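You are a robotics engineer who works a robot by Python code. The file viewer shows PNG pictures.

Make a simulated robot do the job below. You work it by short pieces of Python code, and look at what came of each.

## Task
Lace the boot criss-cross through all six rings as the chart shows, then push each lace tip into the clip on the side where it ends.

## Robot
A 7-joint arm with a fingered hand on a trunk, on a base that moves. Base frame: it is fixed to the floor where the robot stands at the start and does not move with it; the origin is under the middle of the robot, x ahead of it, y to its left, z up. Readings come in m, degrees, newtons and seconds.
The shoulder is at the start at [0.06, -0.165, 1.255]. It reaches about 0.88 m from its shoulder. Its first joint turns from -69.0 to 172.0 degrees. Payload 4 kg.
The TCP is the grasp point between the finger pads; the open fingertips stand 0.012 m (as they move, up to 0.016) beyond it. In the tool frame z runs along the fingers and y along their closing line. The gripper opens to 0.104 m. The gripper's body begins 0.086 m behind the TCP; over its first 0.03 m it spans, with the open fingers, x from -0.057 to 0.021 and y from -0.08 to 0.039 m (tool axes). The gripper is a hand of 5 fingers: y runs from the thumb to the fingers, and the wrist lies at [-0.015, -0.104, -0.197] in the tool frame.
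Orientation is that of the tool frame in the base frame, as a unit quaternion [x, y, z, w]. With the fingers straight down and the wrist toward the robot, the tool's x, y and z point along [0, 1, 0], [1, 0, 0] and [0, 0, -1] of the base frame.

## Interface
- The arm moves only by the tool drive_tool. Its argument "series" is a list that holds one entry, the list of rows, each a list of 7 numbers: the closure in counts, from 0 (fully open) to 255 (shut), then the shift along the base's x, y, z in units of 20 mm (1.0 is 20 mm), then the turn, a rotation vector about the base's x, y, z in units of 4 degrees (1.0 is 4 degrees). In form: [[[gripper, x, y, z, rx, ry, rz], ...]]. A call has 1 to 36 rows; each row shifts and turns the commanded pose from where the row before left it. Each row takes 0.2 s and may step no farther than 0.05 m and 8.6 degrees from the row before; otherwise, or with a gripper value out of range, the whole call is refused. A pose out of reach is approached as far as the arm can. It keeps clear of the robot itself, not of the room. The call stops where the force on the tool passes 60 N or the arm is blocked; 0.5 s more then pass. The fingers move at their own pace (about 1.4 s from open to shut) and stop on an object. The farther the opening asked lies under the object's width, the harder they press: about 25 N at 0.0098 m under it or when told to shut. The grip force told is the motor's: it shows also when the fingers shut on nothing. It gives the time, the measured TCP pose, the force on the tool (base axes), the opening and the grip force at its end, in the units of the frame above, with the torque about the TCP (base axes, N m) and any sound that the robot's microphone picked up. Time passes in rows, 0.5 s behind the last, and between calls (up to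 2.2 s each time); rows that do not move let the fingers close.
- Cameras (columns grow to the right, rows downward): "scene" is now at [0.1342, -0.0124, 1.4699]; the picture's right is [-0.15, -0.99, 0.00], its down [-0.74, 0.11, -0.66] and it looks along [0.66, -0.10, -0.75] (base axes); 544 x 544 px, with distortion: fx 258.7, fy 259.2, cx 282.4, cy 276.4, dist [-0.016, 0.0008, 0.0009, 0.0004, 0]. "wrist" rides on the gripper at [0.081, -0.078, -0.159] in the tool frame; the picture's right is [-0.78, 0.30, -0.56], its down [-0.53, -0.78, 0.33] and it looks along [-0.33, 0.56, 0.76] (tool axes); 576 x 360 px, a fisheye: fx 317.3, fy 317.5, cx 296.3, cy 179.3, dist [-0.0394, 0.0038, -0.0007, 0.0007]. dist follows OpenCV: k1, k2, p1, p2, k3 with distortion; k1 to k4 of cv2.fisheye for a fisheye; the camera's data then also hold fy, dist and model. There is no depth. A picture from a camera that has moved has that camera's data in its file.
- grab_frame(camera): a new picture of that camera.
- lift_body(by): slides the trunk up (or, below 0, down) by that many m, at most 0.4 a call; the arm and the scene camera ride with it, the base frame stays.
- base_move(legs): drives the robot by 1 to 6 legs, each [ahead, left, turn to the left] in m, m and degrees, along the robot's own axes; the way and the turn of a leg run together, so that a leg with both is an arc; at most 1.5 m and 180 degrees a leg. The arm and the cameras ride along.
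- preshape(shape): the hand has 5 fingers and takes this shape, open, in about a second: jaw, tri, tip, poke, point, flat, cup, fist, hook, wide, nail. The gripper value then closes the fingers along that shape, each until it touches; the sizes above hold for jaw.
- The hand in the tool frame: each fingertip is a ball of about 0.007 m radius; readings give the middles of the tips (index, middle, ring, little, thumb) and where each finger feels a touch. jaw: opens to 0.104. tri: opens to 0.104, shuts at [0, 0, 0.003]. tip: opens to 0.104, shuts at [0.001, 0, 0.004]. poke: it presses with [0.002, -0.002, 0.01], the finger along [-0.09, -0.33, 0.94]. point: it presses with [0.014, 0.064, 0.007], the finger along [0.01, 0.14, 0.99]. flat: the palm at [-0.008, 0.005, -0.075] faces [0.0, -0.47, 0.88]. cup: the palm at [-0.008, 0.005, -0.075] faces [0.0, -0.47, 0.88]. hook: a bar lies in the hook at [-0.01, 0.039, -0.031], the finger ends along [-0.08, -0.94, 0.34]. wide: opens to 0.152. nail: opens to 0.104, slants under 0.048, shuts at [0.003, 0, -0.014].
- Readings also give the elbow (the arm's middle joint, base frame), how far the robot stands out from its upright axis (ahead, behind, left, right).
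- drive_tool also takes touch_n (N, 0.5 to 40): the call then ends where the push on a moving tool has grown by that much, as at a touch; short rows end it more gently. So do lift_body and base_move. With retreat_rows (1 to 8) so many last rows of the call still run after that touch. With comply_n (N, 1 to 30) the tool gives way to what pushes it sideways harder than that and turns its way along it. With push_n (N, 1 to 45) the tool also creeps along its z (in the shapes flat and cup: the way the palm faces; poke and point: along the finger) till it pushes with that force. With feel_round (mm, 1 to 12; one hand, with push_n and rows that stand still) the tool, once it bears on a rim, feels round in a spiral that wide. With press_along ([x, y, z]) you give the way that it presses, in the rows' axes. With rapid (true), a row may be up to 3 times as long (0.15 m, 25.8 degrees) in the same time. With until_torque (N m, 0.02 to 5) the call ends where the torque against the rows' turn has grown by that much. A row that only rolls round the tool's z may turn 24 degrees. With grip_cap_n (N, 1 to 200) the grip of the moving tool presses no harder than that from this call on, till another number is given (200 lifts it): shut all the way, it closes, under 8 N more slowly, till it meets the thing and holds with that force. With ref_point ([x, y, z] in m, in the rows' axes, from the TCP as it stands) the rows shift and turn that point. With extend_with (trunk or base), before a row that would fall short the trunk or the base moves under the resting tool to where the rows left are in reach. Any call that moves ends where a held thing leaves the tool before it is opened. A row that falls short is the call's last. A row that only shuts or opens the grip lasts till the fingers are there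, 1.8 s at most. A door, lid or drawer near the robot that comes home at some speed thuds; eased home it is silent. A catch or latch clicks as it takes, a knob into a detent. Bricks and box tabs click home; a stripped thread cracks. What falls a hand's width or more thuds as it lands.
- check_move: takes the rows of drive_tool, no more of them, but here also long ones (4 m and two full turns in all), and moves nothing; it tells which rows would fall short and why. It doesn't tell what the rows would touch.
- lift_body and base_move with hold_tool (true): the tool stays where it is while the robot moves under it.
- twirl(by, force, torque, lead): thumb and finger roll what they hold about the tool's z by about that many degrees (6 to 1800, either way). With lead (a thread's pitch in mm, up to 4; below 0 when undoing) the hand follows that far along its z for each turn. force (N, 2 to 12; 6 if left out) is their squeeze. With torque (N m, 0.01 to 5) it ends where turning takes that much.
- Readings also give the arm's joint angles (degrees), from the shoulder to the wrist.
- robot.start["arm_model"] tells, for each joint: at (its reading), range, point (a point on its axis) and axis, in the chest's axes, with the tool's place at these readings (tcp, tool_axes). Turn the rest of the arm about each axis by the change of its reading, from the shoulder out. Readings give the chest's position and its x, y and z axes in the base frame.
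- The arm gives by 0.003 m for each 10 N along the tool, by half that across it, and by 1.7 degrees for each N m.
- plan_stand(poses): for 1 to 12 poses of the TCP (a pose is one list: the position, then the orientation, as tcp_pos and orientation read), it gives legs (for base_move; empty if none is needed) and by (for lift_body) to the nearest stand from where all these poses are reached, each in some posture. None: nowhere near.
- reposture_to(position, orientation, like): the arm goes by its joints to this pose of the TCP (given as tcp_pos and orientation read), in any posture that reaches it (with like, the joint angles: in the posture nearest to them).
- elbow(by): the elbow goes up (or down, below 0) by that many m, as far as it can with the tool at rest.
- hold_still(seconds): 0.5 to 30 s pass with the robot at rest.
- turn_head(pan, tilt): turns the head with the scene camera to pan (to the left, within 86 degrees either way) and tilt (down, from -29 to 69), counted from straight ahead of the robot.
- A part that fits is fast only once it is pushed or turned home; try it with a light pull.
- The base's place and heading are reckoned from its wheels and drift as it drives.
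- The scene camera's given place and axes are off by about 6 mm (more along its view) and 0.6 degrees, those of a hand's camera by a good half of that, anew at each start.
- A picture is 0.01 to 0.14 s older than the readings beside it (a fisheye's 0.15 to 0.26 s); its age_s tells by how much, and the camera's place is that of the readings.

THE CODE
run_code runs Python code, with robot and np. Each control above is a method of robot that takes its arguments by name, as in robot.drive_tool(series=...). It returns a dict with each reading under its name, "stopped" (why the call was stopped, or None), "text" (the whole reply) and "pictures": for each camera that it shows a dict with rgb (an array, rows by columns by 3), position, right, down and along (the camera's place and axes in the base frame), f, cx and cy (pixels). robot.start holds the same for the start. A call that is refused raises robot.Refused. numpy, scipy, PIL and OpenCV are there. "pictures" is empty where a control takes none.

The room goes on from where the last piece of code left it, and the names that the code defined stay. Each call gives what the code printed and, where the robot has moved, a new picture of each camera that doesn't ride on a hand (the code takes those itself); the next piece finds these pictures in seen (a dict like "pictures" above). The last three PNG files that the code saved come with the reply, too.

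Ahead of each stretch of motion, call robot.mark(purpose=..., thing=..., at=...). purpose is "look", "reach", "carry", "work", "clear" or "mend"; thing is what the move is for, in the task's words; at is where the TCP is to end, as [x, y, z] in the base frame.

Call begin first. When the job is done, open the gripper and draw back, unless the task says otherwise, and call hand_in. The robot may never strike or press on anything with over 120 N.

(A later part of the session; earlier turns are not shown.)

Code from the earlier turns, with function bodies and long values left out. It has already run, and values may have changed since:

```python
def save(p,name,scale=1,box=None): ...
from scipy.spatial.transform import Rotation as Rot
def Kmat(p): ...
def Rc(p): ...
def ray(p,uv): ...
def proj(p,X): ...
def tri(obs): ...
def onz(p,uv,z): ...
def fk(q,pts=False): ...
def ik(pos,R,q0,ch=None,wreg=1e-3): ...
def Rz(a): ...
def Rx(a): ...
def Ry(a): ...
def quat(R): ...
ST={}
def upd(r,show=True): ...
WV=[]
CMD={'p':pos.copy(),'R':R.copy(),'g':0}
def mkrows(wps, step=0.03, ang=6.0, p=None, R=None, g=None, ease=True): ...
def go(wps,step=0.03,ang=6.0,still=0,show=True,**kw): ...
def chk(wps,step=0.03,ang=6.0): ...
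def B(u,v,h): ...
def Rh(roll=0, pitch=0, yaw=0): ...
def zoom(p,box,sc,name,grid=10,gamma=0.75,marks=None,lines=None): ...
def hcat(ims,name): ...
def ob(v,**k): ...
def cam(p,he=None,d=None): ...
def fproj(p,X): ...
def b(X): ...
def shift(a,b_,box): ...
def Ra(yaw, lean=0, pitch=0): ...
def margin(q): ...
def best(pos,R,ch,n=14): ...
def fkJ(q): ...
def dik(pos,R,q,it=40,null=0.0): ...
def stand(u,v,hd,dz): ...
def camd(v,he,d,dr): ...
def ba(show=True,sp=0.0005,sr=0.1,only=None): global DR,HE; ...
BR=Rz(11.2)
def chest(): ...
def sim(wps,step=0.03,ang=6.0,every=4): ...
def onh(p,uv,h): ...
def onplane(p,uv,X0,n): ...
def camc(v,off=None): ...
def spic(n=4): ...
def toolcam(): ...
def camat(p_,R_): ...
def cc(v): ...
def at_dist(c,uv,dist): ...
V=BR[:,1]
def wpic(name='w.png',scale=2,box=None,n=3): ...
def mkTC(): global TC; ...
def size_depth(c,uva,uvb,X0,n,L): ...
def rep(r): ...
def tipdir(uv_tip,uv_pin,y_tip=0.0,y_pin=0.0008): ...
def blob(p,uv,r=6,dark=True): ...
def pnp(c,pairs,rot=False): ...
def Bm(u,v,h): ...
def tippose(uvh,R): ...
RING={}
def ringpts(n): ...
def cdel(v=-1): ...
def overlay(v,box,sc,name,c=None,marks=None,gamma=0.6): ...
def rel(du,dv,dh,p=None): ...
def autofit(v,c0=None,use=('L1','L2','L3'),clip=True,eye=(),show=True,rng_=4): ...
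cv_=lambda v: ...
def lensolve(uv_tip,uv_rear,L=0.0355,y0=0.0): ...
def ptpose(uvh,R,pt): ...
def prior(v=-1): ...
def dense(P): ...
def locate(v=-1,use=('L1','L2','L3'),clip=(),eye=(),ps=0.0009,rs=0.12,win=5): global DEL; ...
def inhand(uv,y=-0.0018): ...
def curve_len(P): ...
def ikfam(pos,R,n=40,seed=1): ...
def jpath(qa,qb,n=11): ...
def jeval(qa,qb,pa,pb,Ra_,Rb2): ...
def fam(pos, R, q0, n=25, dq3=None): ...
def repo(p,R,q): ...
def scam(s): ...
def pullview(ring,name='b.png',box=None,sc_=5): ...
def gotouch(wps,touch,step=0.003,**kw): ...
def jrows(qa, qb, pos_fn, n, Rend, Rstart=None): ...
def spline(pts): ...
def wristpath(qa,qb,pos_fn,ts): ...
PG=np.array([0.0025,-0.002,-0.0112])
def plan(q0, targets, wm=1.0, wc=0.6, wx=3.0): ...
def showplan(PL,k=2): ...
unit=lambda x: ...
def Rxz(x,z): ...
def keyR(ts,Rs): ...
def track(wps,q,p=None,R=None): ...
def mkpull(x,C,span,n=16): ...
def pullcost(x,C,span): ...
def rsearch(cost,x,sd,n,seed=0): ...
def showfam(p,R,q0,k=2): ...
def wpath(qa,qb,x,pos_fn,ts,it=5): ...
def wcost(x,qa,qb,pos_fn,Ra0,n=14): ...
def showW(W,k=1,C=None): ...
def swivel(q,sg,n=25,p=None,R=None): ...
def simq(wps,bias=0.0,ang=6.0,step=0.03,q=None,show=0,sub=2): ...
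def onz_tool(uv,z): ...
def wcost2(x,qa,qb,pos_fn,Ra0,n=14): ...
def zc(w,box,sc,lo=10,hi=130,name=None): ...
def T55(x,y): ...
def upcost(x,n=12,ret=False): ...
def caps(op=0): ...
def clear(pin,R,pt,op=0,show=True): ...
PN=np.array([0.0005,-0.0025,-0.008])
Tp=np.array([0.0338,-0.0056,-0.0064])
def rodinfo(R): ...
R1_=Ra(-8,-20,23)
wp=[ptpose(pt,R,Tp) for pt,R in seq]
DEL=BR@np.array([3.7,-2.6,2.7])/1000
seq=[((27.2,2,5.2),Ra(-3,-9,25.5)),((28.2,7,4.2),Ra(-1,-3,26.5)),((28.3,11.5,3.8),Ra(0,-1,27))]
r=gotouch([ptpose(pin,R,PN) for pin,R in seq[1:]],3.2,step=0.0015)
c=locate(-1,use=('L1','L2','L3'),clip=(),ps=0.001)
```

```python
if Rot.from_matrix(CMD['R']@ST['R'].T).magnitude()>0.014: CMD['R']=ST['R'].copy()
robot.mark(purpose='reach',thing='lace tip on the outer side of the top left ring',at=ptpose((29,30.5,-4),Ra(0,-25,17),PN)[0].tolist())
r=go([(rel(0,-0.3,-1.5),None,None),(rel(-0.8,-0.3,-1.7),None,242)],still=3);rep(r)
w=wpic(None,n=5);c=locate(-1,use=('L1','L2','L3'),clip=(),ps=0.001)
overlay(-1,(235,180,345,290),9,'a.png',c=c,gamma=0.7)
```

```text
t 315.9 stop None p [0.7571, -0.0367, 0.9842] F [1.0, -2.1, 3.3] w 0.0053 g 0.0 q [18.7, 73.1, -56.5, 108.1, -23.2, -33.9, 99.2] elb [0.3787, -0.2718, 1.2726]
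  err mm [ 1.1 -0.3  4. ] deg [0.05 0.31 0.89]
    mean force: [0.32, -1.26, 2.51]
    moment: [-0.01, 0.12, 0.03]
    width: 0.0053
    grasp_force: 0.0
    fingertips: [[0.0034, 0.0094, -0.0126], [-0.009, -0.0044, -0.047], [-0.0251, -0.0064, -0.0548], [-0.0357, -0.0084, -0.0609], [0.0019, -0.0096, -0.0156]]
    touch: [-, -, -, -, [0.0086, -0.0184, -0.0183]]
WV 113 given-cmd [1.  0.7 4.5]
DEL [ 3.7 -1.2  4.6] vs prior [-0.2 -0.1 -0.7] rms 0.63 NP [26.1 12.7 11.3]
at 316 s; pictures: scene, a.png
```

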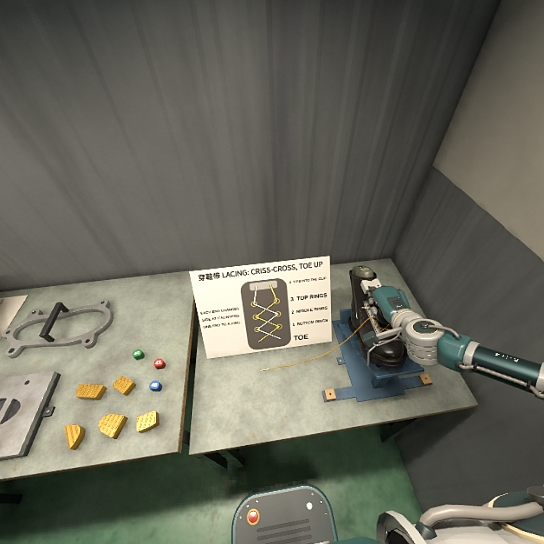

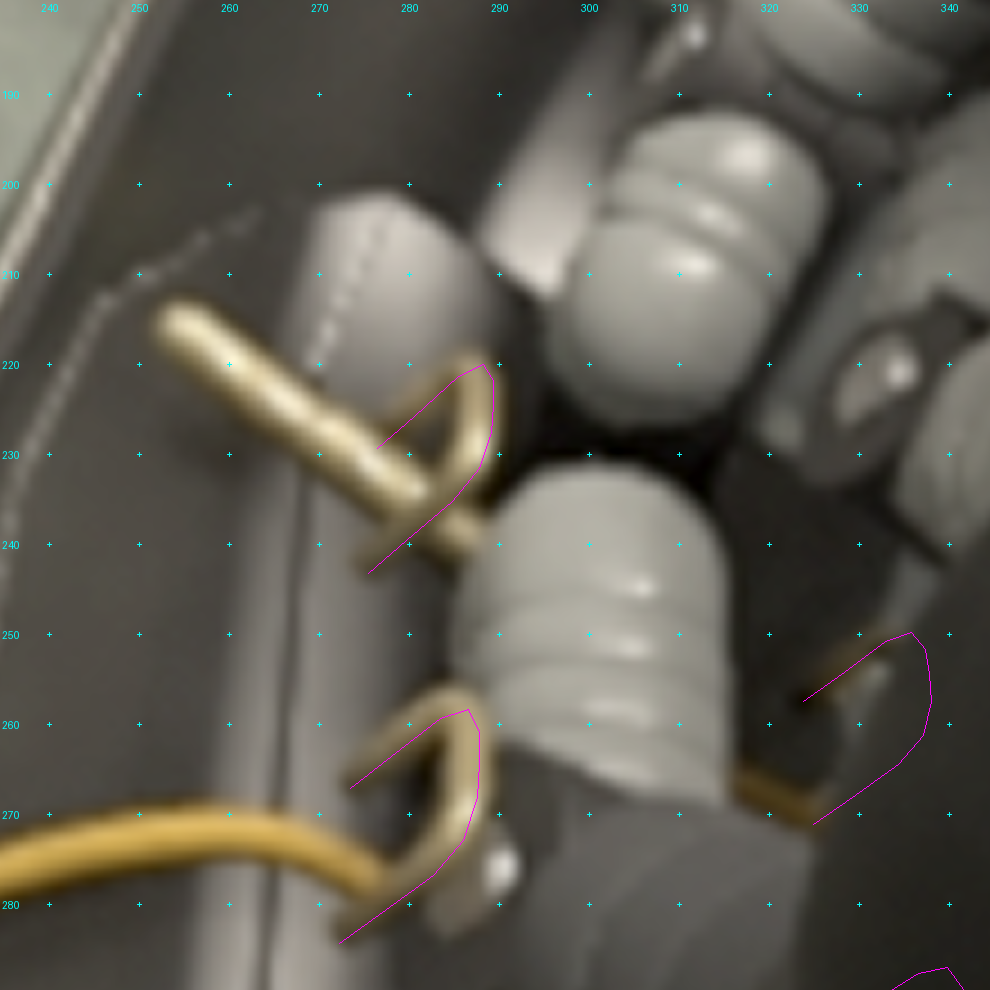

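```python
for h in (-6,-4.5,-3.3,-2): print(h,[np.round(b(onh(c,uv,h)),1) for uv in [(252.7,214),(270,226.3),(285,238)]])
import itertools
best=[]
for yw,ln,ph in itertools.product((-15,-10,-5,0,5),(-15,-22,-30,-38),(8,12,16,20)):
    R=Ra(yw,ln,ph);res=clear((30.3,29.5,-3.8),R,(0.0015,-0.0022,-0.009),8,show=False)
    m=min(v[0] for k,v in res.items());best.append((m,yw,ln,ph,{k:(float(v[0]),v[1]) for k,v in res.items() if v[0]<2}))
best.sort(key=lambda x:-x[0])
for x in best[:14]: print(x)
```

```text
-6 [array([37.5, 37.9, -6. ]), array([36.2, 24.7, -6. ]), array([34. , 12.9, -6. ])]
-4.5 [array([35.5, 38.7, -4.5]), array([34.3, 25.7, -4.5]), array([32.1, 14. , -4.5])]
-3.3 [array([34. , 39.4, -3.3]), array([32.7, 26.5, -3.3]), array([30.6, 14.9, -3.3])]
-2 [array([32.3, 40.1, -2. ]), array([31. , 27.4, -2. ]), array([28.9, 15.9, -2. ])]
(np.float64(-0.2), -5, -38, 20, {'clip': (1.2, 'middle0'), 'stay': (-0.2, 'thumb0')})
(np.float64(-0.3), -10, -22, 20, {'clip': (-0.3, 'index1'), 'stay': (-0.1, 'thumb0')})
(np.float64(-0.3), -10, -30, 20, {'clip': (-0.3, 'middle0'), 'stay': (0.3, 'thumb0')})
(np.float64(-0.3), -10, -38, 20, {'clip': (-0.3, 'middle0'), 'stay': (0.7, 'thumb0')})
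(np.float64(-0.4), 0, -38, 12, {'clip': (0.7, 'ring0'), 'stay': (-0.4, 'thumb0')})
(np.float64(-0.5), -5, -30, 20, {'clip': (-0.2, 'middle0'), 'stay': (-0.5, 'thumb0')})
(np.float64(-0.5), -5, -38, 16, {'clip': (-0.5, 'middle0'), 'stay': (0.1, 'thumb0')})
(np.float64(-0.7), -15, -38, 20, {'clip': (-0.7, 'middle0'), 'stay': (1.5, 'thumb0')})
(np.float64(-0.7), 0, -38, 16, {'stay': (-0.7, 'thumb0')})
(np.float64(-0.9), -5, -22, 20, {'clip': (-0.4, 'middle0'), 'stay': (-0.9, 'thumb0')})
(np.float64(-1.0), 0, -30, 16, {'clip': (-0.8, 'middle0'), 'stay': (-1.0, 'thumb0')})
(np.float64(-1.0), 0, -38, 20, {'stay': (-1.0, 'thumb0')})
(np.float64(-1.2), -5, -15, 20, {'clip': (-0.3, 'middle0'), 'stay': (-1.2, 'thumb0')})
(np.float64(-1.2), 5, -38, 12, {'clip': (0.7, 'ring0'), 'stay': (-1.2, 'thumb0')})
at 316 s; pictures: none, as the robot has not moved
```

```python
PO=np.array([0.0015,-0.0022,-0.009]);RO=Ra(-5,-32,18)
DEL=BR@np.array([3.7,-2.0,3.2])/1000
print(b(CMD['p']+DEL+ST['R']@PO))
seq=[((26.5,9.5,12),Ra(0,-1,27),242,5),((26.5,11,21),Ra(0,-4,26),242,5),((27,22,22),Ra(-2,-14,23),234,8),((28.5,32,15),Ra(-4,-26,20),227,12),((30,32,5),RO,227,12)]
for pin,R,g_,op in seq+[((30.3,29.5,-3.5),RO,0,12)]: clear(pin,R,PO,op)
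wp=[(ptpose(pin,R,PO)[0],R,g_) for pin,R,g_,op in seq];sim(wp,step=0.006,ang=4,every=5)
```

```text
[27.3026 10.6985  3.817 ]
[26.5  9.5 12. ] {'L2': (1.2, 'thumb0')}
[26.5 11.  21. ] {}
[27 22 22] {'clip': (2.4, 'index1')}
[28.5 32.  15. ] {}
[30 32  5] {'clip': (0.1, 'middle0')}
[30.3 29.5 -3.5] {'clip': (-1.6, 'middle0'), 'stay': (-0.2, 'thumb0')}
4 e0.0000 [ 23  72 -59 112 -15 -43  88] tcp [29. 14. 11.] elb [-379. -152.  283.] wr [-149.   25.  146.] cam [-103.  116.  112.]
9 e0.0000 [ 29  62 -62 113 -10 -68  72] tcp [29. 26.  7.] elb [-344. -125.  241.] wr [-131.   96.  147.] cam [-76. 168.  90.]
12 e0.0000 [ 31  55 -64 110 -11 -79  66] tcp [30. 28. -4.] elb [-322. -103.  216.] wr [-115.  128.  133.] cam [-59. 188.  63.]
at 316 s; pictures: none, as the robot has not moved
```

```python
r=go(wp,step=0.006,ang=4,still=2);rep(r)
w=wpic('w.png',n=5);c=locate(-1,use=(),ps=0.001)
overlay(-1,(240,170,380,350),6,'a.png',c=c,gamma=0.6,marks=[fproj(c,CMD['p']+DEL+ST['R']@PO)[0]])
```

```text
t 319.2 stop None p [0.7543, -0.0205, 0.9867] F [0.1, 0.0, 0.0] w 0.0105 g 0.1 q [29.9, 55.9, -62.9, 110.6, -11.3, -78.5, 64.5] elb [0.4296, -0.2118, 1.2044]
  err mm [ 1.1 -0.7  4.3] deg [-0.27  0.27  0.29]
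    mean force: [0.02, -0.44, 0.0]
    moment: [-0.01, -0.01, 0.01]
    width: 0.0105
    grasp_force: 0.1
    fingertips: [[0.0029, 0.0129, -0.0126], [-0.009, -0.0044, -0.047], [-0.0251, -0.0064, -0.0548], [-0.0357, -0.0084, -0.0609], [0.0033, -0.0139, -0.0158]]
WV 114 given-cmd [-0.7  0.4  3. ]
DEL [ 2.1 -1.3  3.8] vs prior [0. 0. 0.] rms 0.00 NP [29.  36.6 10.6]
at 319 s; pictures: scene, w.png, a.png
```

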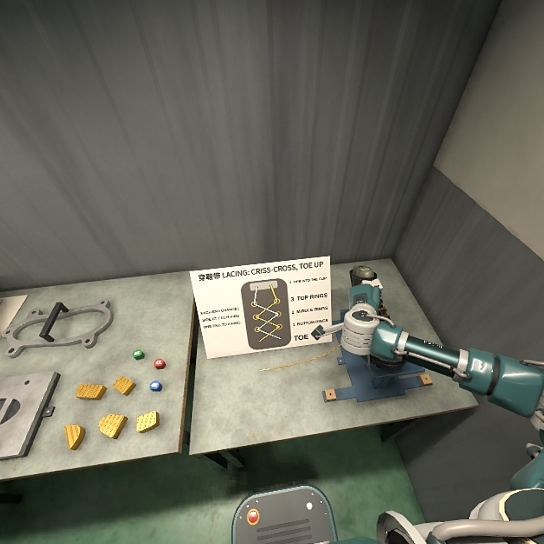

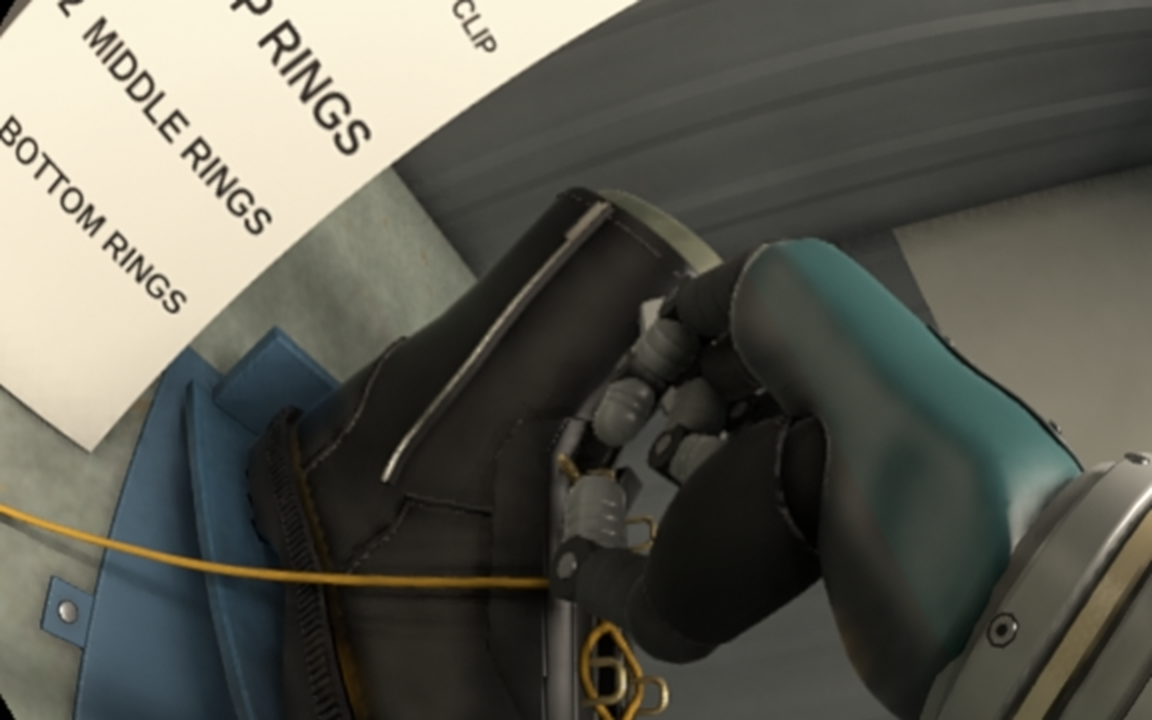

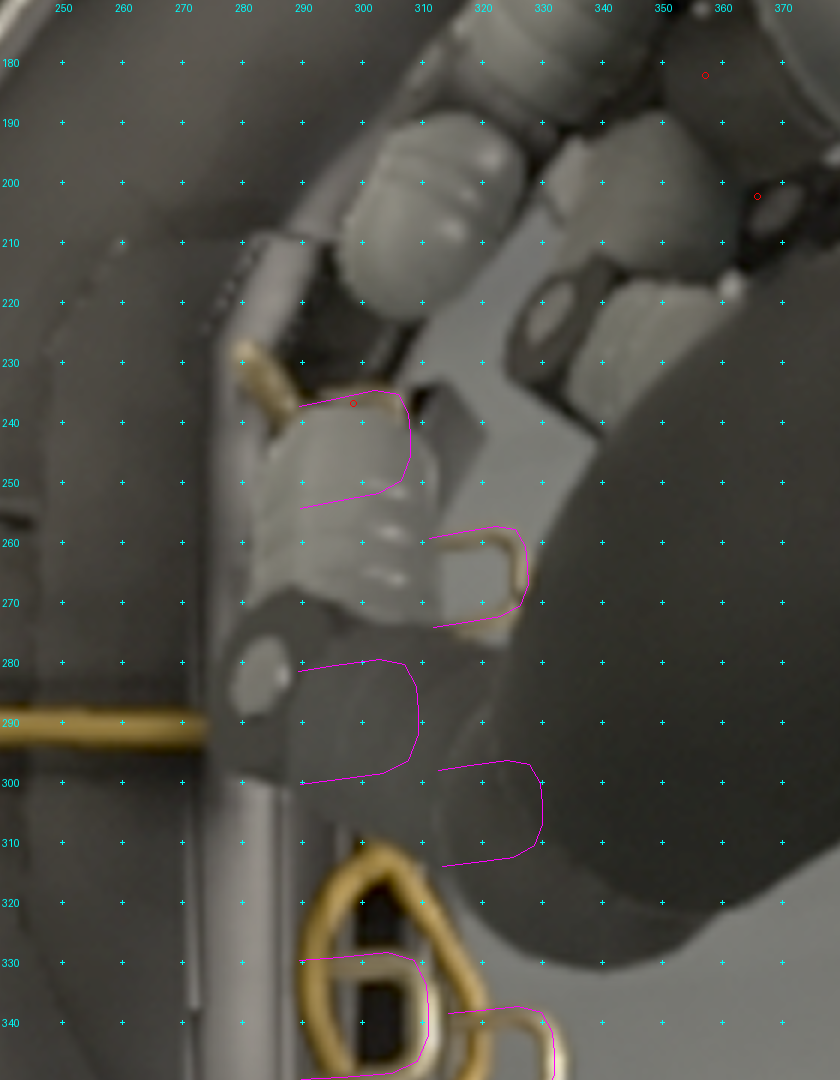

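```python
c=locate(-1,use=('L1','R3','R1'),eye=[(RING['L3'][7],(304.8,235.8))],ps=0.001,win=3)
X,e=tri([(WV[113]['c'],np.array([252.7,214])),(c,np.array([279,226.8]))]);print(b(X),e)
for h in (-4.5,-3,-1.5): print(h,np.round(b(onh(c,(279,226.8),h)),1),np.round(b(onh(c,(286,237.3),h)),1))
for v_ in (39.5,): print(b(onplane(c,(279,226.8),Bm(0,v_,0),V)), b(onplane(c,(286,237.3),Bm(0,26,0),V)))
overlay(-1,(260,200,340,290),11,'a.png',c=c,gamma=0.6,marks=[fproj(c,CMD['p']+DEL+ST['R']@PO)[0]])
```

```text
DEL [ 3.  -2.   4.5] vs prior [ 0.9 -0.7  0.6] rms 0.33 NP [29.9 35.8 11.2]
[34.284  39.3347 -3.1498] [array([ 0.3, -0.5]), array([-0.4,  0.4])]
-4.5 [36.6 35.9 -4.5] [34.3 25.7 -4.5]
-3 [34.6 39.1 -3. ] [32.4 29.1 -3. ]
-1.5 [32.7 42.3 -1.5] [30.5 32.5 -1.5]
[34.3737 39.5    -2.8183] [34.0901 26.     -4.3532]
at 319 s; pictures: a.png
```

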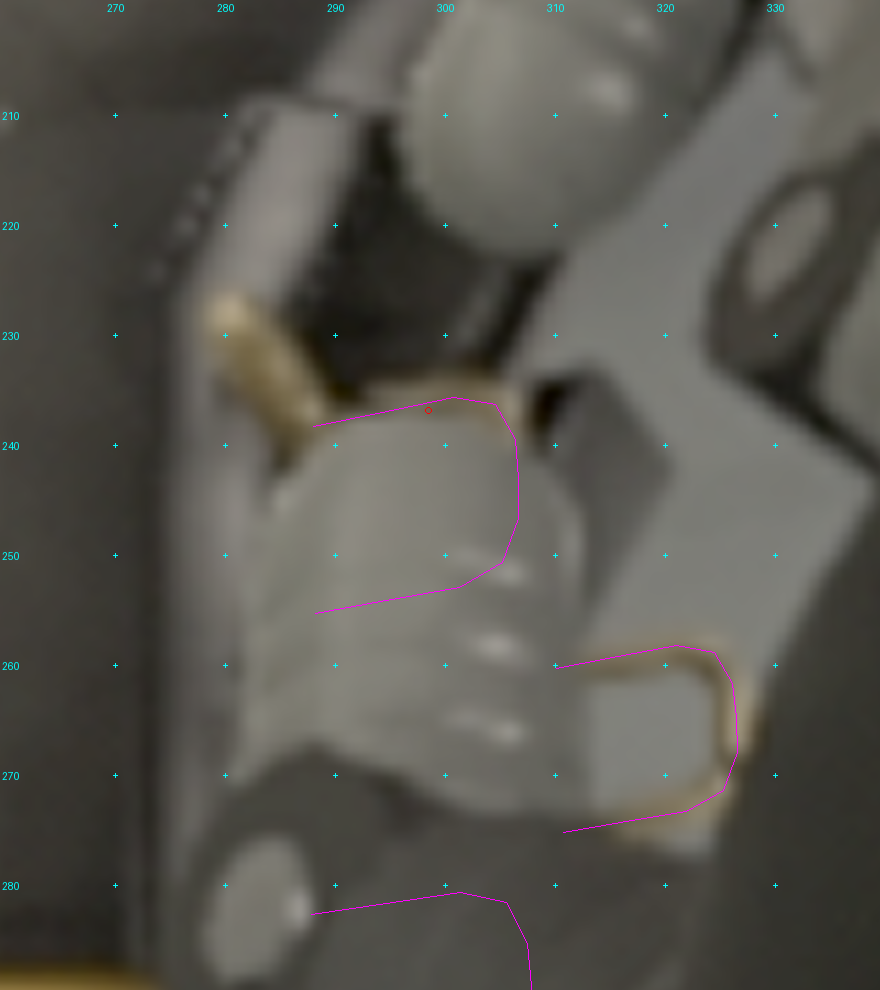

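```python
DEL=BR@np.array([3.0,-2.0,4.0])/1000
r=gotouch([ptpose((30.5,30.5,0),RO,PO),ptpose((30.8,29.3,-4.3),RO,PO)],3.5,step=0.002);rep(r)
r=go([],still=2);rep(r)
w=wpic(None,n=5);c=locate(-1,use=('L1','R1'),ps=0.001,win=3)
overlay(-1,(260,200,350,350),7,'a.png',c=c,gamma=0.6,marks=[fproj(c,CMD['p']+DEL+ST['R']@PO)[0]])
print(b(CMD['p']+DEL+ST['R']@PO));clear(b(CMD['p']+DEL+ST['R']@PO),ST['R'],PO,12)
```

```text
t 321.1 stop None p [0.7551, -0.021, 0.9781] F [-2.4, 0.5, -0.1] w 0.0109 g 0.1 q [29.3, 55.5, -63.1, 109.0, -12.4, -77.2, 65.4] elb [0.428, -0.2127, 1.2041]
    moment: [0.0, -0.08, 0.02]
    width: 0.0109
    grasp_force: 0.1
    fingertips: [[0.0036, 0.0132, -0.0126], [-0.0077, -0.004, -0.047], [-0.0251, -0.0064, -0.0548], [-0.0357, -0.0084, -0.0609], [0.0033, -0.0139, -0.0158]]
    touch: [-, [-0.0112, 0.0384, -0.0272], -, -, -]
t 321.7 stop None p [0.7554, -0.0206, 0.9777] F [-3.5, 1.0, -0.2] w 0.011 g 0.0 q [29.3, 55.4, -63.1, 108.9, -12.5, -77.1, 65.4] elb [0.4278, -0.2089, 1.2051]
  err mm [0.2 1.6 5.4] deg [-0.11 -0.03  0.39]
    mean force: [-2.63, 0.64, 0.68]
    moment: [-0.03, -0.16, 0.04]
    width: 0.011
    grasp_force: 0.0
    fingertips: [[0.0036, 0.0132, -0.0126], [-0.0077, -0.004, -0.047], [-0.0251, -0.0064, -0.0548], [-0.0357, -0.0084, -0.0609], [0.0033, -0.0139, -0.0158]]
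    touch: [-, [-0.0119, 0.0393, -0.0268], -, -, -]
WV 115 given-cmd [-1.2  1.5  4. ]
DEL [ 2.  -0.3  5.4] vs prior [ 0.4 -0.1  0.6] rms 0.12 NP [30.3 34.9  2. ]
[29.7718 31.0038 -2.93  ]
[29.8 31.  -2.9] {'clip': (-0.2, 'middle0'), 'stay': (1.3, 'thumb0')}
at 322 s; pictures: scene, a.png
```

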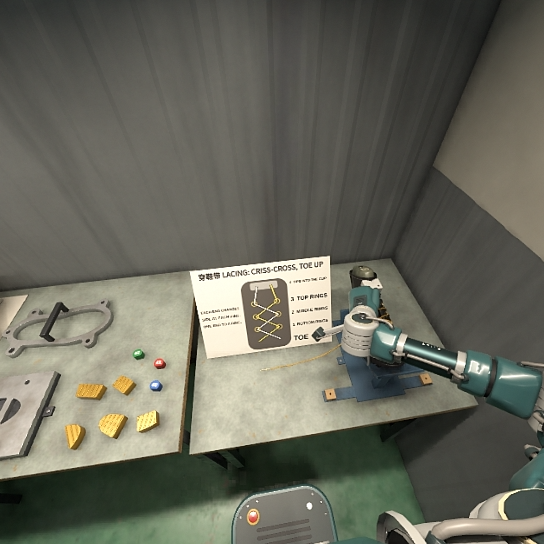

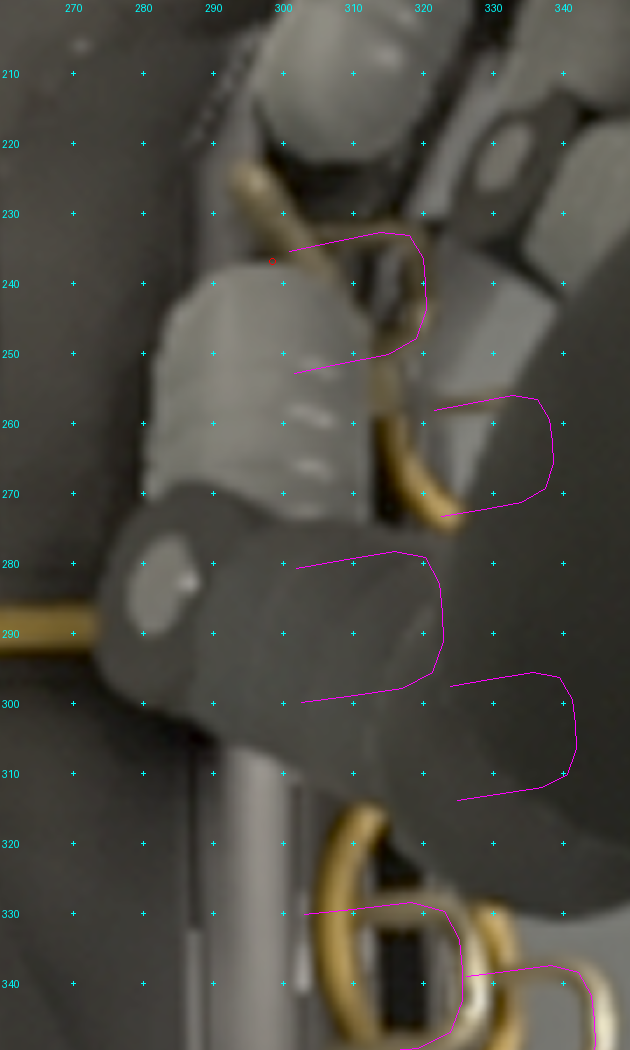

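```python
r=go([(rel(-1.0,-1.8,0.2),None,None),(None,None,255)],still=3,grip_cap_n=3);rep(r)
w=wpic(None);I1=overlay(-1,(260,190,350,290),6,None,gamma=0.5)
I1.save('a.png')
```

```text
t 323.3 stop None p [0.7556, -0.0239, 0.9781] F [-0.3, 0.8, 1.3] w 0.0 g 2.5 q [29.2, 55.9, -62.9, 109.1, -12.1, -77.0, 65.4] elb [0.4265, -0.2142, 1.2033]
  err mm [1.1 0.2 5.6] deg [-0.1   0.31  0.39]
    mean force: [-0.82, 0.99, 0.81]
    moment: [0.03, -0.01, -0.01]
    width: 0.0
    grasp_force: 2.5
    fingertips: [[0.0036, 0.0047, -0.0131], [-0.0088, -0.0042, -0.0518], [-0.0249, -0.0066, -0.0597], [-0.0365, -0.0082, -0.0657], [0.0033, -0.0099, -0.0147]]
    touch: [[0.0003, -0.001, -0.0078], -, -, -, [0.0006, -0.0055, -0.0069]]
WV 116 given-cmd [ 0.4 -0.   4.3]
at 323 s; pictures: scene, a.png
```

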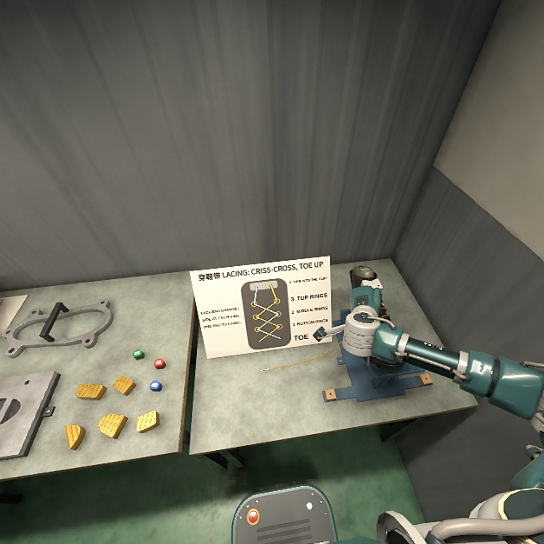

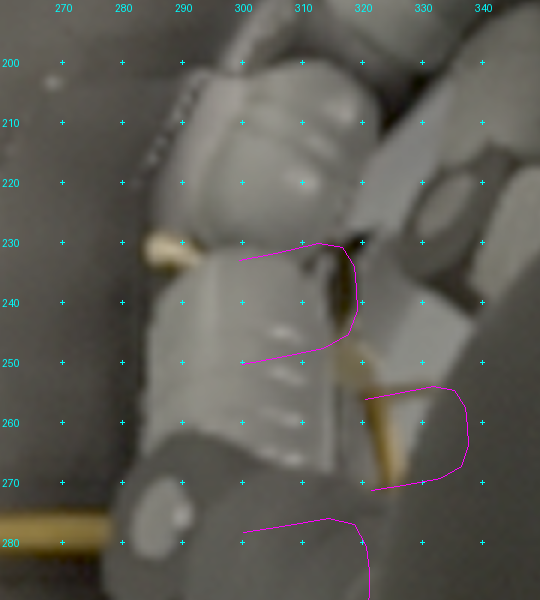

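```python
robot.mark(purpose='work',thing='lace, pulled through the top left ring',at=Bm(25,370,85).tolist())
r=go([(rel(0,5,0.3),None,None),(rel(0.3,16,0.5),None,None),(rel(0.5,28,2),Ra(-3,-26,16),None)],step=0.004,ang=3,still=2);rep(r)
w=wpic('w.png');overlay(-1,(260,190,370,300),8,'a.png',gamma=0.5)
```

```text
t 325.6 stop None p [0.7497, 0.0037, 0.9798] F [-0.4, -0.1, 0.6] w 0.0 g 2.6 q [30.8, 56.2, -63.3, 111.3, -7.3, -73.8, 64.8] elb [0.4337, -0.2138, 1.2086]
  err mm [0.1 0.3 5.3] deg [-0.36  0.15  0.44]
    mean force: [-0.39, -0.17, -0.05]
    moment: [0.04, -0.01, 0.03]
    width: 0.0
    grasp_force: 2.6
    fingertips: [[0.0039, 0.0025, -0.0134], [-0.0094, -0.0039, -0.0533], [-0.0257, -0.0057, -0.0611], [-0.0373, -0.007, -0.0665], [0.0031, -0.009, -0.0146]]
WV 117 given-cmd [ 0.8 -0.8  5.6]
at 326 s; pictures: scene, w.png, a.png
```

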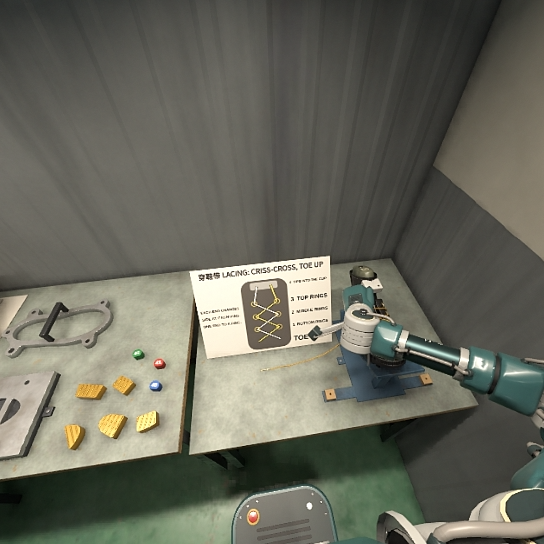

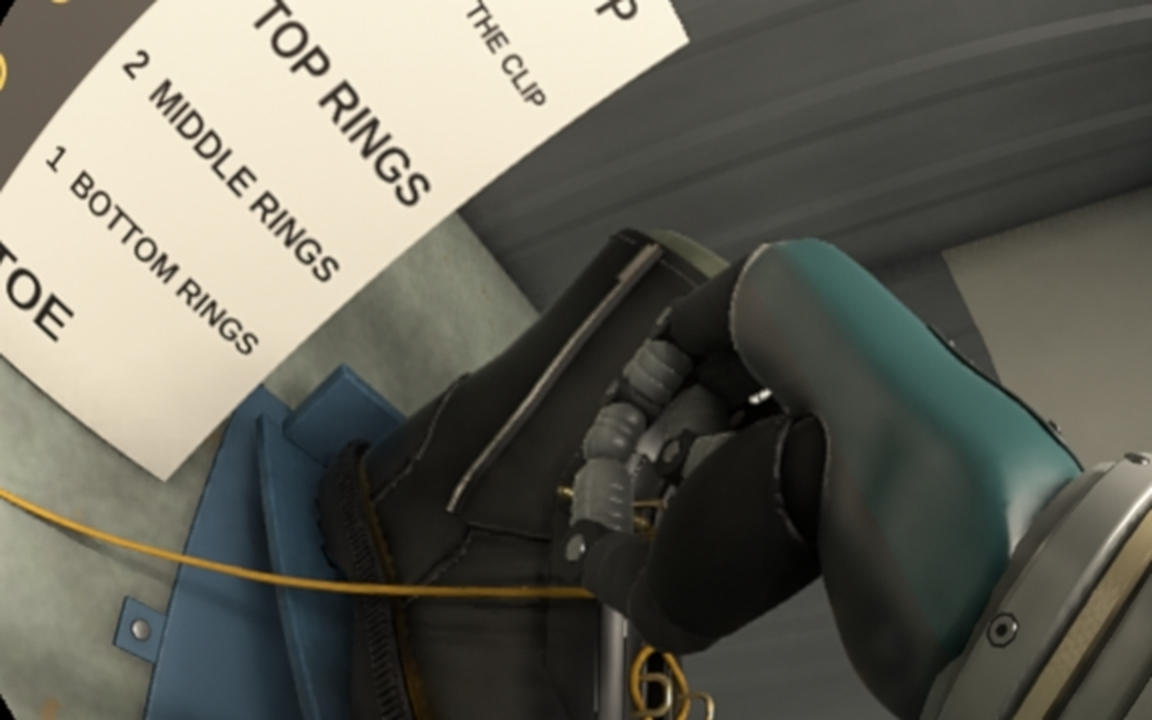

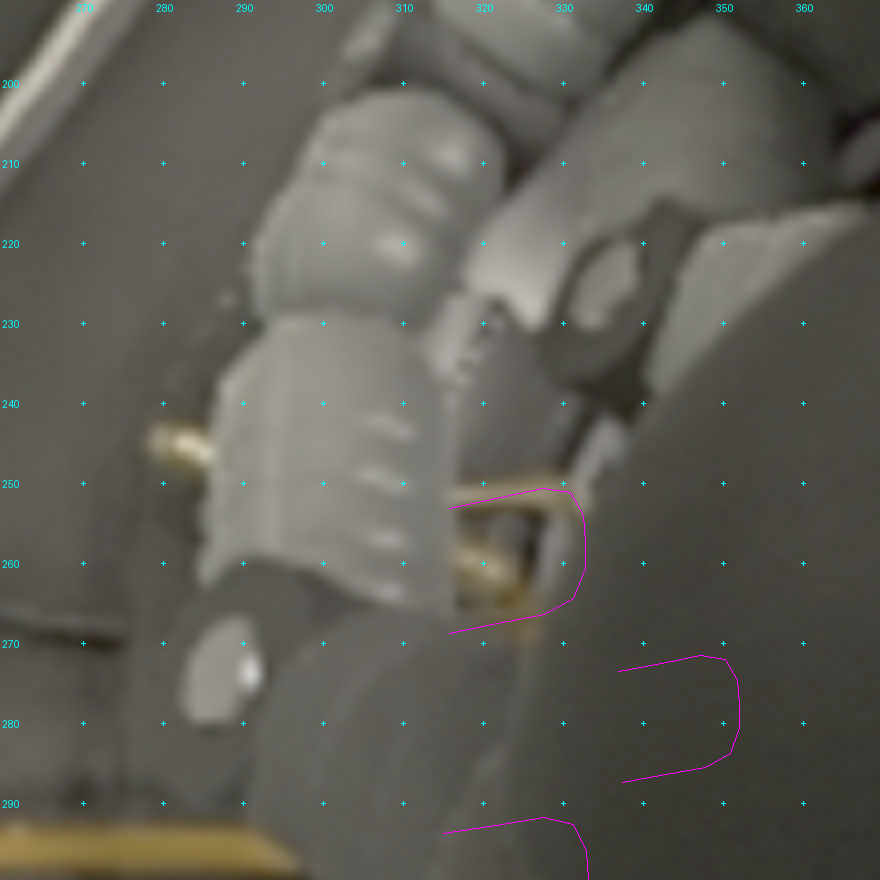

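```python
w=wpic(None,n=10)
c=locate(-1,use=('L1',),eye=[(RING['L3'][7],(331,250.2)),(RING['R1'][3],(355.5,352))][:1],ps=0.001,win=3)
overlay(-1,(265,225,345,290),12,'a.png',c=c,gamma=0.5)
o1,d1=ray(c,(278.8,244.3));o2,d2=ray(c,(324,263))
for vr in (12,14,16,18,20,22):
    A=onplane(c,(324,263),Bm(0,vr,0),V);t0=(A-o1)@d1;m=np.linalg.norm(o1+t0*d1-A);k=np.sqrt(max(0.0355**2-m*m,0));P=o1+(t0-k)*d1
    a,p=b(A),b(P);dd=(p-a)/35.5
    print(vr,np.round(a,1),np.round(p,1),'tilt %.0f'%np.degrees(np.arcsin(-dd[2])),'at20',np.round(a+dd*(20-a[1])/dd[1],1),'at28',np.round(a+dd*(28-a[1])/dd[1],1))
s=spic(4);zoom(s,(325,280,405,360),10,'b.png',gamma=0.6,grid=10)
```

```text
WV 118 given-cmd [ 0.8 -0.8  5.6]
DEL [ 3.1 -3.1  4.9] vs prior [-0.5 -0.6 -1.4] rms 0.64 NP [30.6 57.1  4.7]
12 [31.3 12.  -2.1] [ 35.8  41.5 -21.3] tilt 33 at20 [32.5 20.  -7.3] at28 [ 33.7  28.  -12.5]
14 [30.3 14.  -1.3] [ 34.2  44.1 -19.7] tilt 31 at20 [31.1 20.  -4.9] at28 [32.1 28.  -9.8]
16 [29.2 16.  -0.4] [ 32.6  46.6 -18.1] tilt 30 at20 [29.7 20.  -2.7] at28 [30.6 28.  -7.4]
18 [28.2 18.   0.4] [ 31.   49.  -16.6] tilt 29 at20 [28.4 20.  -0.7] at28 [29.1 28.  -5.1]
20 [27.2 20.   1.2] [ 29.5  51.4 -15.1] tilt 27 at20 [27.2 20.   1.2] at28 [27.8 28.  -2.9]
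22 [26.2 22.   2.1] [ 28.   53.8 -13.6] tilt 26 at20 [26.1 20.   3.1] at28 [26.5 28.  -0.9]
at 326 s; pictures: a.png, b.png
```

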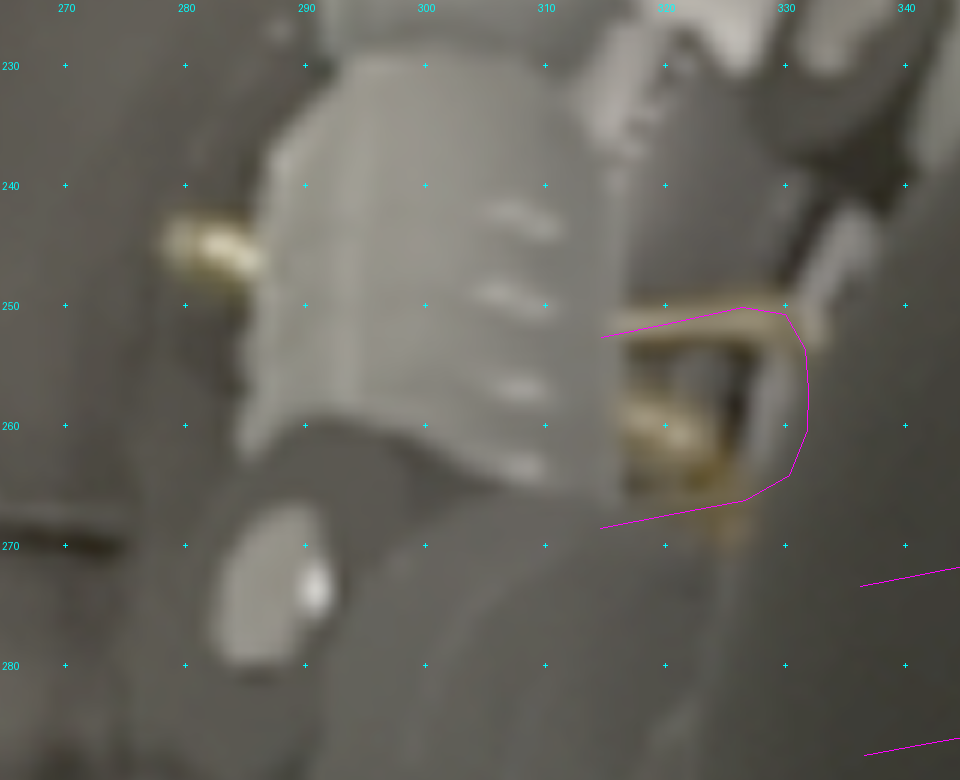

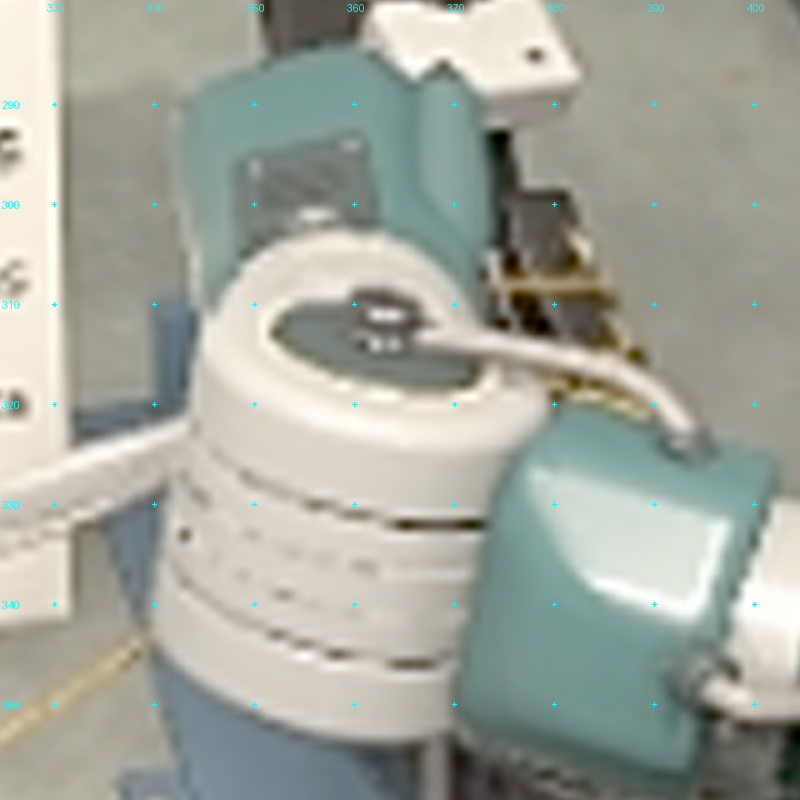

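```python
w=wpic('w.png',2,n=5)
s=spic(6);zoom(s,(300,240,460,400),6,'s.png',grid=20)
overlay(-1,(230,180,380,300),7,'z.png')
print(ST['r']['text'])
```

```text
WV 119 given-cmd [ 0.8 -0.8  5.6]
time_s: 325.6
tcp_pos: [0.7497, 0.0037, 0.9798]
orientation: [0.653, 0.713, -0.041, 0.253]
contact_force: [-0.4, -0.1, 0.6]
mean force: [-0.39, -0.17, -0.05]
moment: [0.04, -0.01, 0.03]
width: 0.0
grasp_force: 2.6
shape: nail
fingertips: [[0.0039, 0.0025, -0.0134], [-0.0094, -0.0039, -0.0533], [-0.0257, -0.0057, -0.0611], [-0.0373, -0.007, -0.0665], [0.0031, -0.009, -0.0146]]
joint angles: [30.8, 56.2, -63.3, 111.3, -7.3, -73.8, 64.8]
elbow: [0.4337, -0.2138, 1.2086]
joints allow a turn about the tool's z of: [190.0, -250.0]
trunk travel left (down, up): [-0.874, 0.036]
robot x, y, heading: [0.1771, 0.1759, 11.6]
stands out: [0.569, 0.24, 0.24, 0.518]
chest position: [0.1806, 0.1768, 1.3784]
chest axes: [[0.9804, 0.1971, -0.0019], [-0.1971, 0.9804, 0.003], [0.0025, -0.0026, 1.0]]
head pan, tilt: [-8.5, 48.3]
at 326 s; pictures: w.png, s.png, z.png
```

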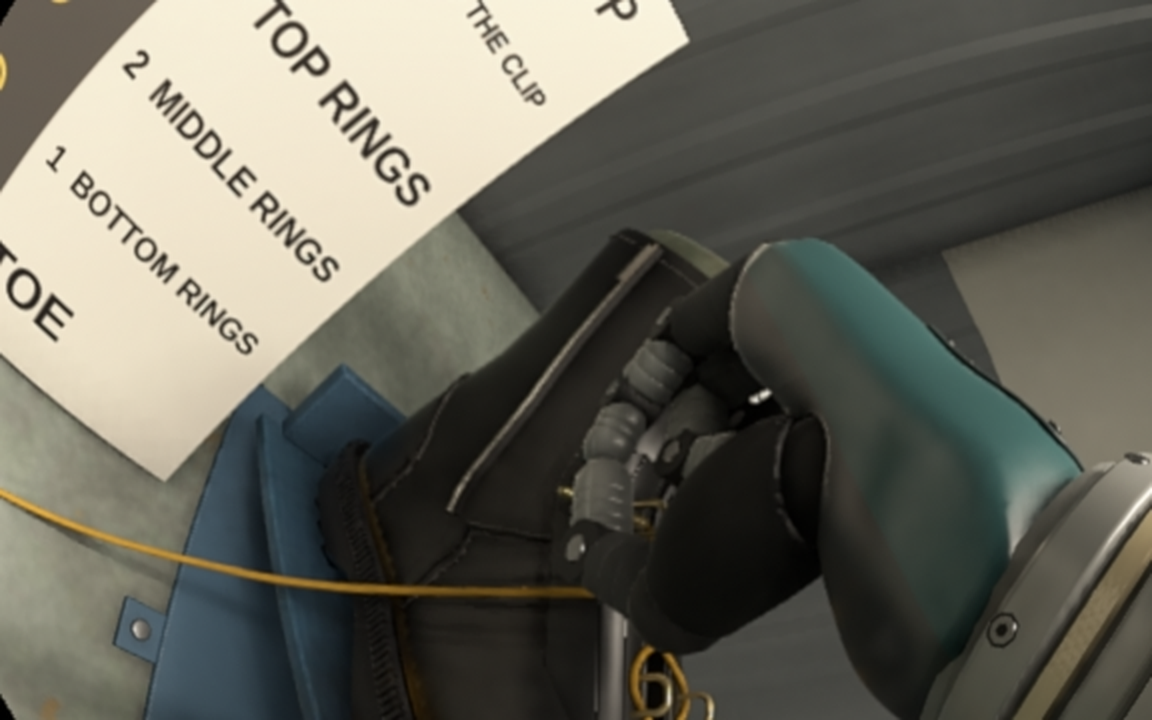

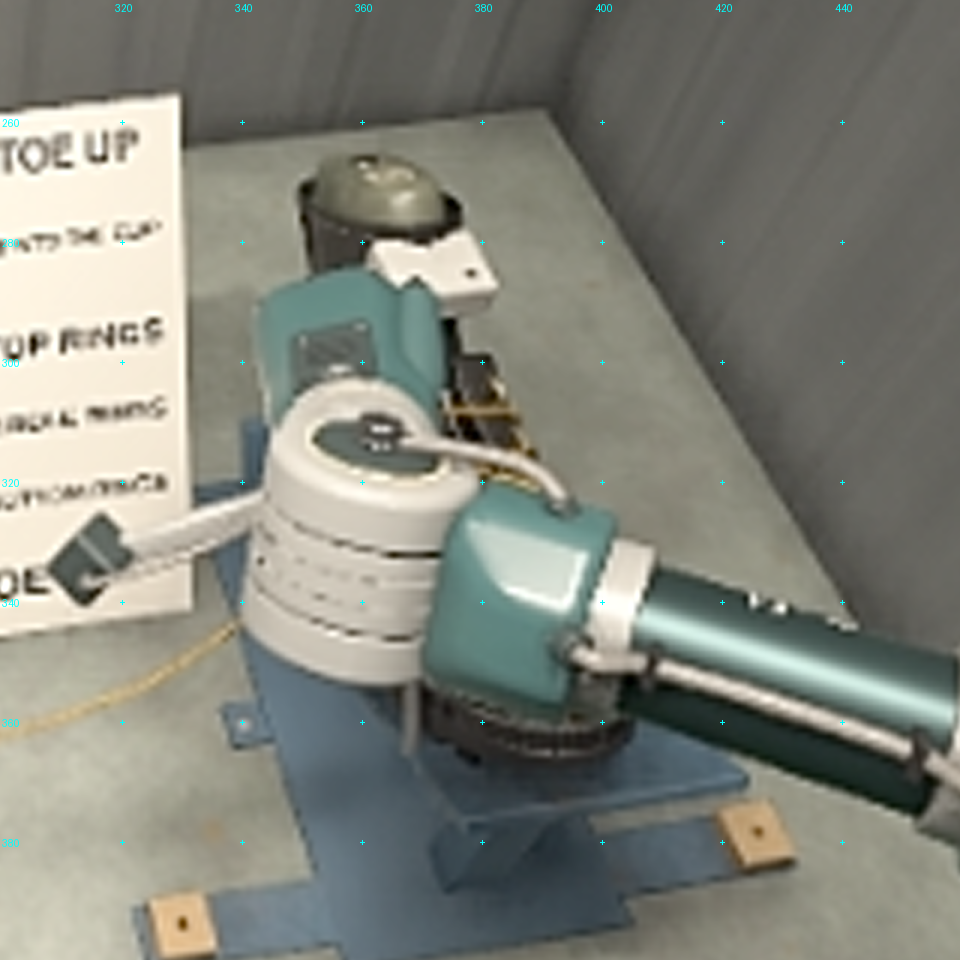

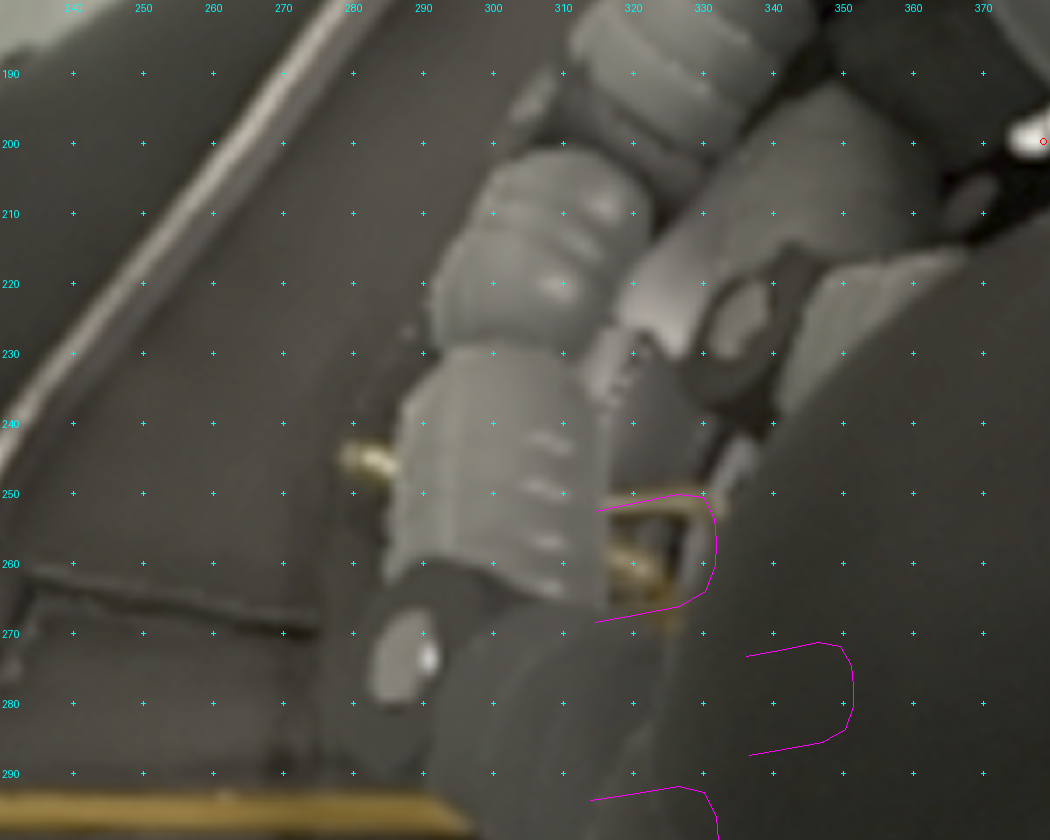

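```python
rear=np.array([27.7,19,0.8]);pt=np.array([30,50,-16.]);d=unit(pt-rear);print(d)
for s_ in (13,16,19):
  pin=pt-d*s_
  for lean,pitch in ((-28,16),(-28,10),(-28,5),(-35,12)):
    R=Ra(-3,lean,pitch);print(s_,lean,pitch,end=' ');clear(pin,R,PG,12)
R=Ra(-3,-28,12);print(BR.T@R)
print(b(CMD['p']+DEL+CMD['R']@PG),DEL@BR*1000,CMD['g'])
```

```text
[ 0.0651  0.8773 -0.4755]
13 -28 16 [29.2 38.6 -9.8] {'clip': (3.1, 'middle0')}
13 -28 10 [29.2 38.6 -9.8] {'clip': (0.1, 'ring0')}
13 -28 5 [29.2 38.6 -9.8] {'clip': (-3.4, 'ring0')}
13 -35 12 [29.2 38.6 -9.8] {'clip': (2.1, 'ring0')}
16 -28 16 [29.  36.  -8.4] {'clip': (1.1, 'middle0'), 'stay': (2.1, 'index0')}
16 -28 10 [29.  36.  -8.4] {'clip': (-0.5, 'middle0'), 'stay': (1.7, 'index0')}
16 -28 5 [29.  36.  -8.4] {'clip': (-3.2, 'ring0'), 'stay': (1.5, 'index0')}
16 -35 12 [29.  36.  -8.4] {'clip': (1.8, 'ring0'), 'stay': (2.0, 'index0')}
19 -28 16 [28.8 33.3 -7. ] {'clip': (-0.7, 'middle0'), 'stay': (0.4, 'thumb0')}
19 -28 10 [28.8 33.3 -7. ] {'clip': (-2.9, 'middle0'), 'stay': (-0.3, 'index0')}
19 -28 5 [28.8 33.3 -7. ] {'clip': (-3.3, 'middle0'), 'stay': (-0.8, 'index0')}
19 -35 12 [28.8 33.3 -7. ] {'clip': (0.2, 'middle0'), 'stay': (0.1, 'index0')}
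[[ 0.1428  0.9768  0.1595]
 [ 0.8817 -0.0523 -0.4688]
 [-0.4496  0.2076 -0.8688]]
[30.0888 55.4418  1.017 ] [ 3.1248 -3.0997  4.9296] 255
at 326 s; pictures: none, as the robot has not moved
```

```python
Rg=Ra(-3,-33,15);pin=pt-d*14.5;print(pin);clear(pin,Rg,PG,12)
zt=BR.T@Rg[:,2];pre=pin-zt*9
robot.mark(purpose='mend',thing='lace tip hanging in the top left ring',at=ptpose(pin,Rg,PG)[0].tolist())
p_=ptpose(pre,Rg,PG)
r=go([(rel(0,-2,2),None,235),(p_[0],Rg,225)],step=0.008,ang=3,still=3);rep(r)
w=wpic('w.png',2,n=5)
overlay(-1,(240,190,380,300),7,'z.png',marks=[fproj(cdel(),Bm(*pt))[0],fproj(cdel(),Bm(*rear))[0],fproj(cdel(),Bm(*pin))[0]])
```

```text
[29.0562 37.2787 -9.1059]
[29.1 37.3 -9.1] {'clip': (3.6, 'middle0'), 'stay': (3.2, 'index0')}
t 327.1 stop None p [0.7498, -0.0107, 0.9773] F [-0.3, 0.7, 1.0] w 0.0134 g 0.1 q [31.2, 54.6, -64.6, 109.8, -9.9, -78.9, 61.4] elb [0.438, -0.2062, 1.2005]
  err mm [0.5 0.5 4.7] deg [-0.22  0.22  0.49]
    mean force: [-0.23, -0.14, -0.16]
    moment: [-0.03, 0.02, 0.04]
    width: 0.0134
    grasp_force: 0.1
    fingertips: [[0.0034, 0.0138, -0.0137], [-0.009, -0.0034, -0.0473], [-0.0253, -0.0074, -0.0566], [-0.0361, -0.008, -0.0616], [0.0026, -0.0138, -0.0149]]
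WV 120 given-cmd [ 1.2 -0.1  4.4]
at 327 s; pictures: scene, w.png, z.png
```

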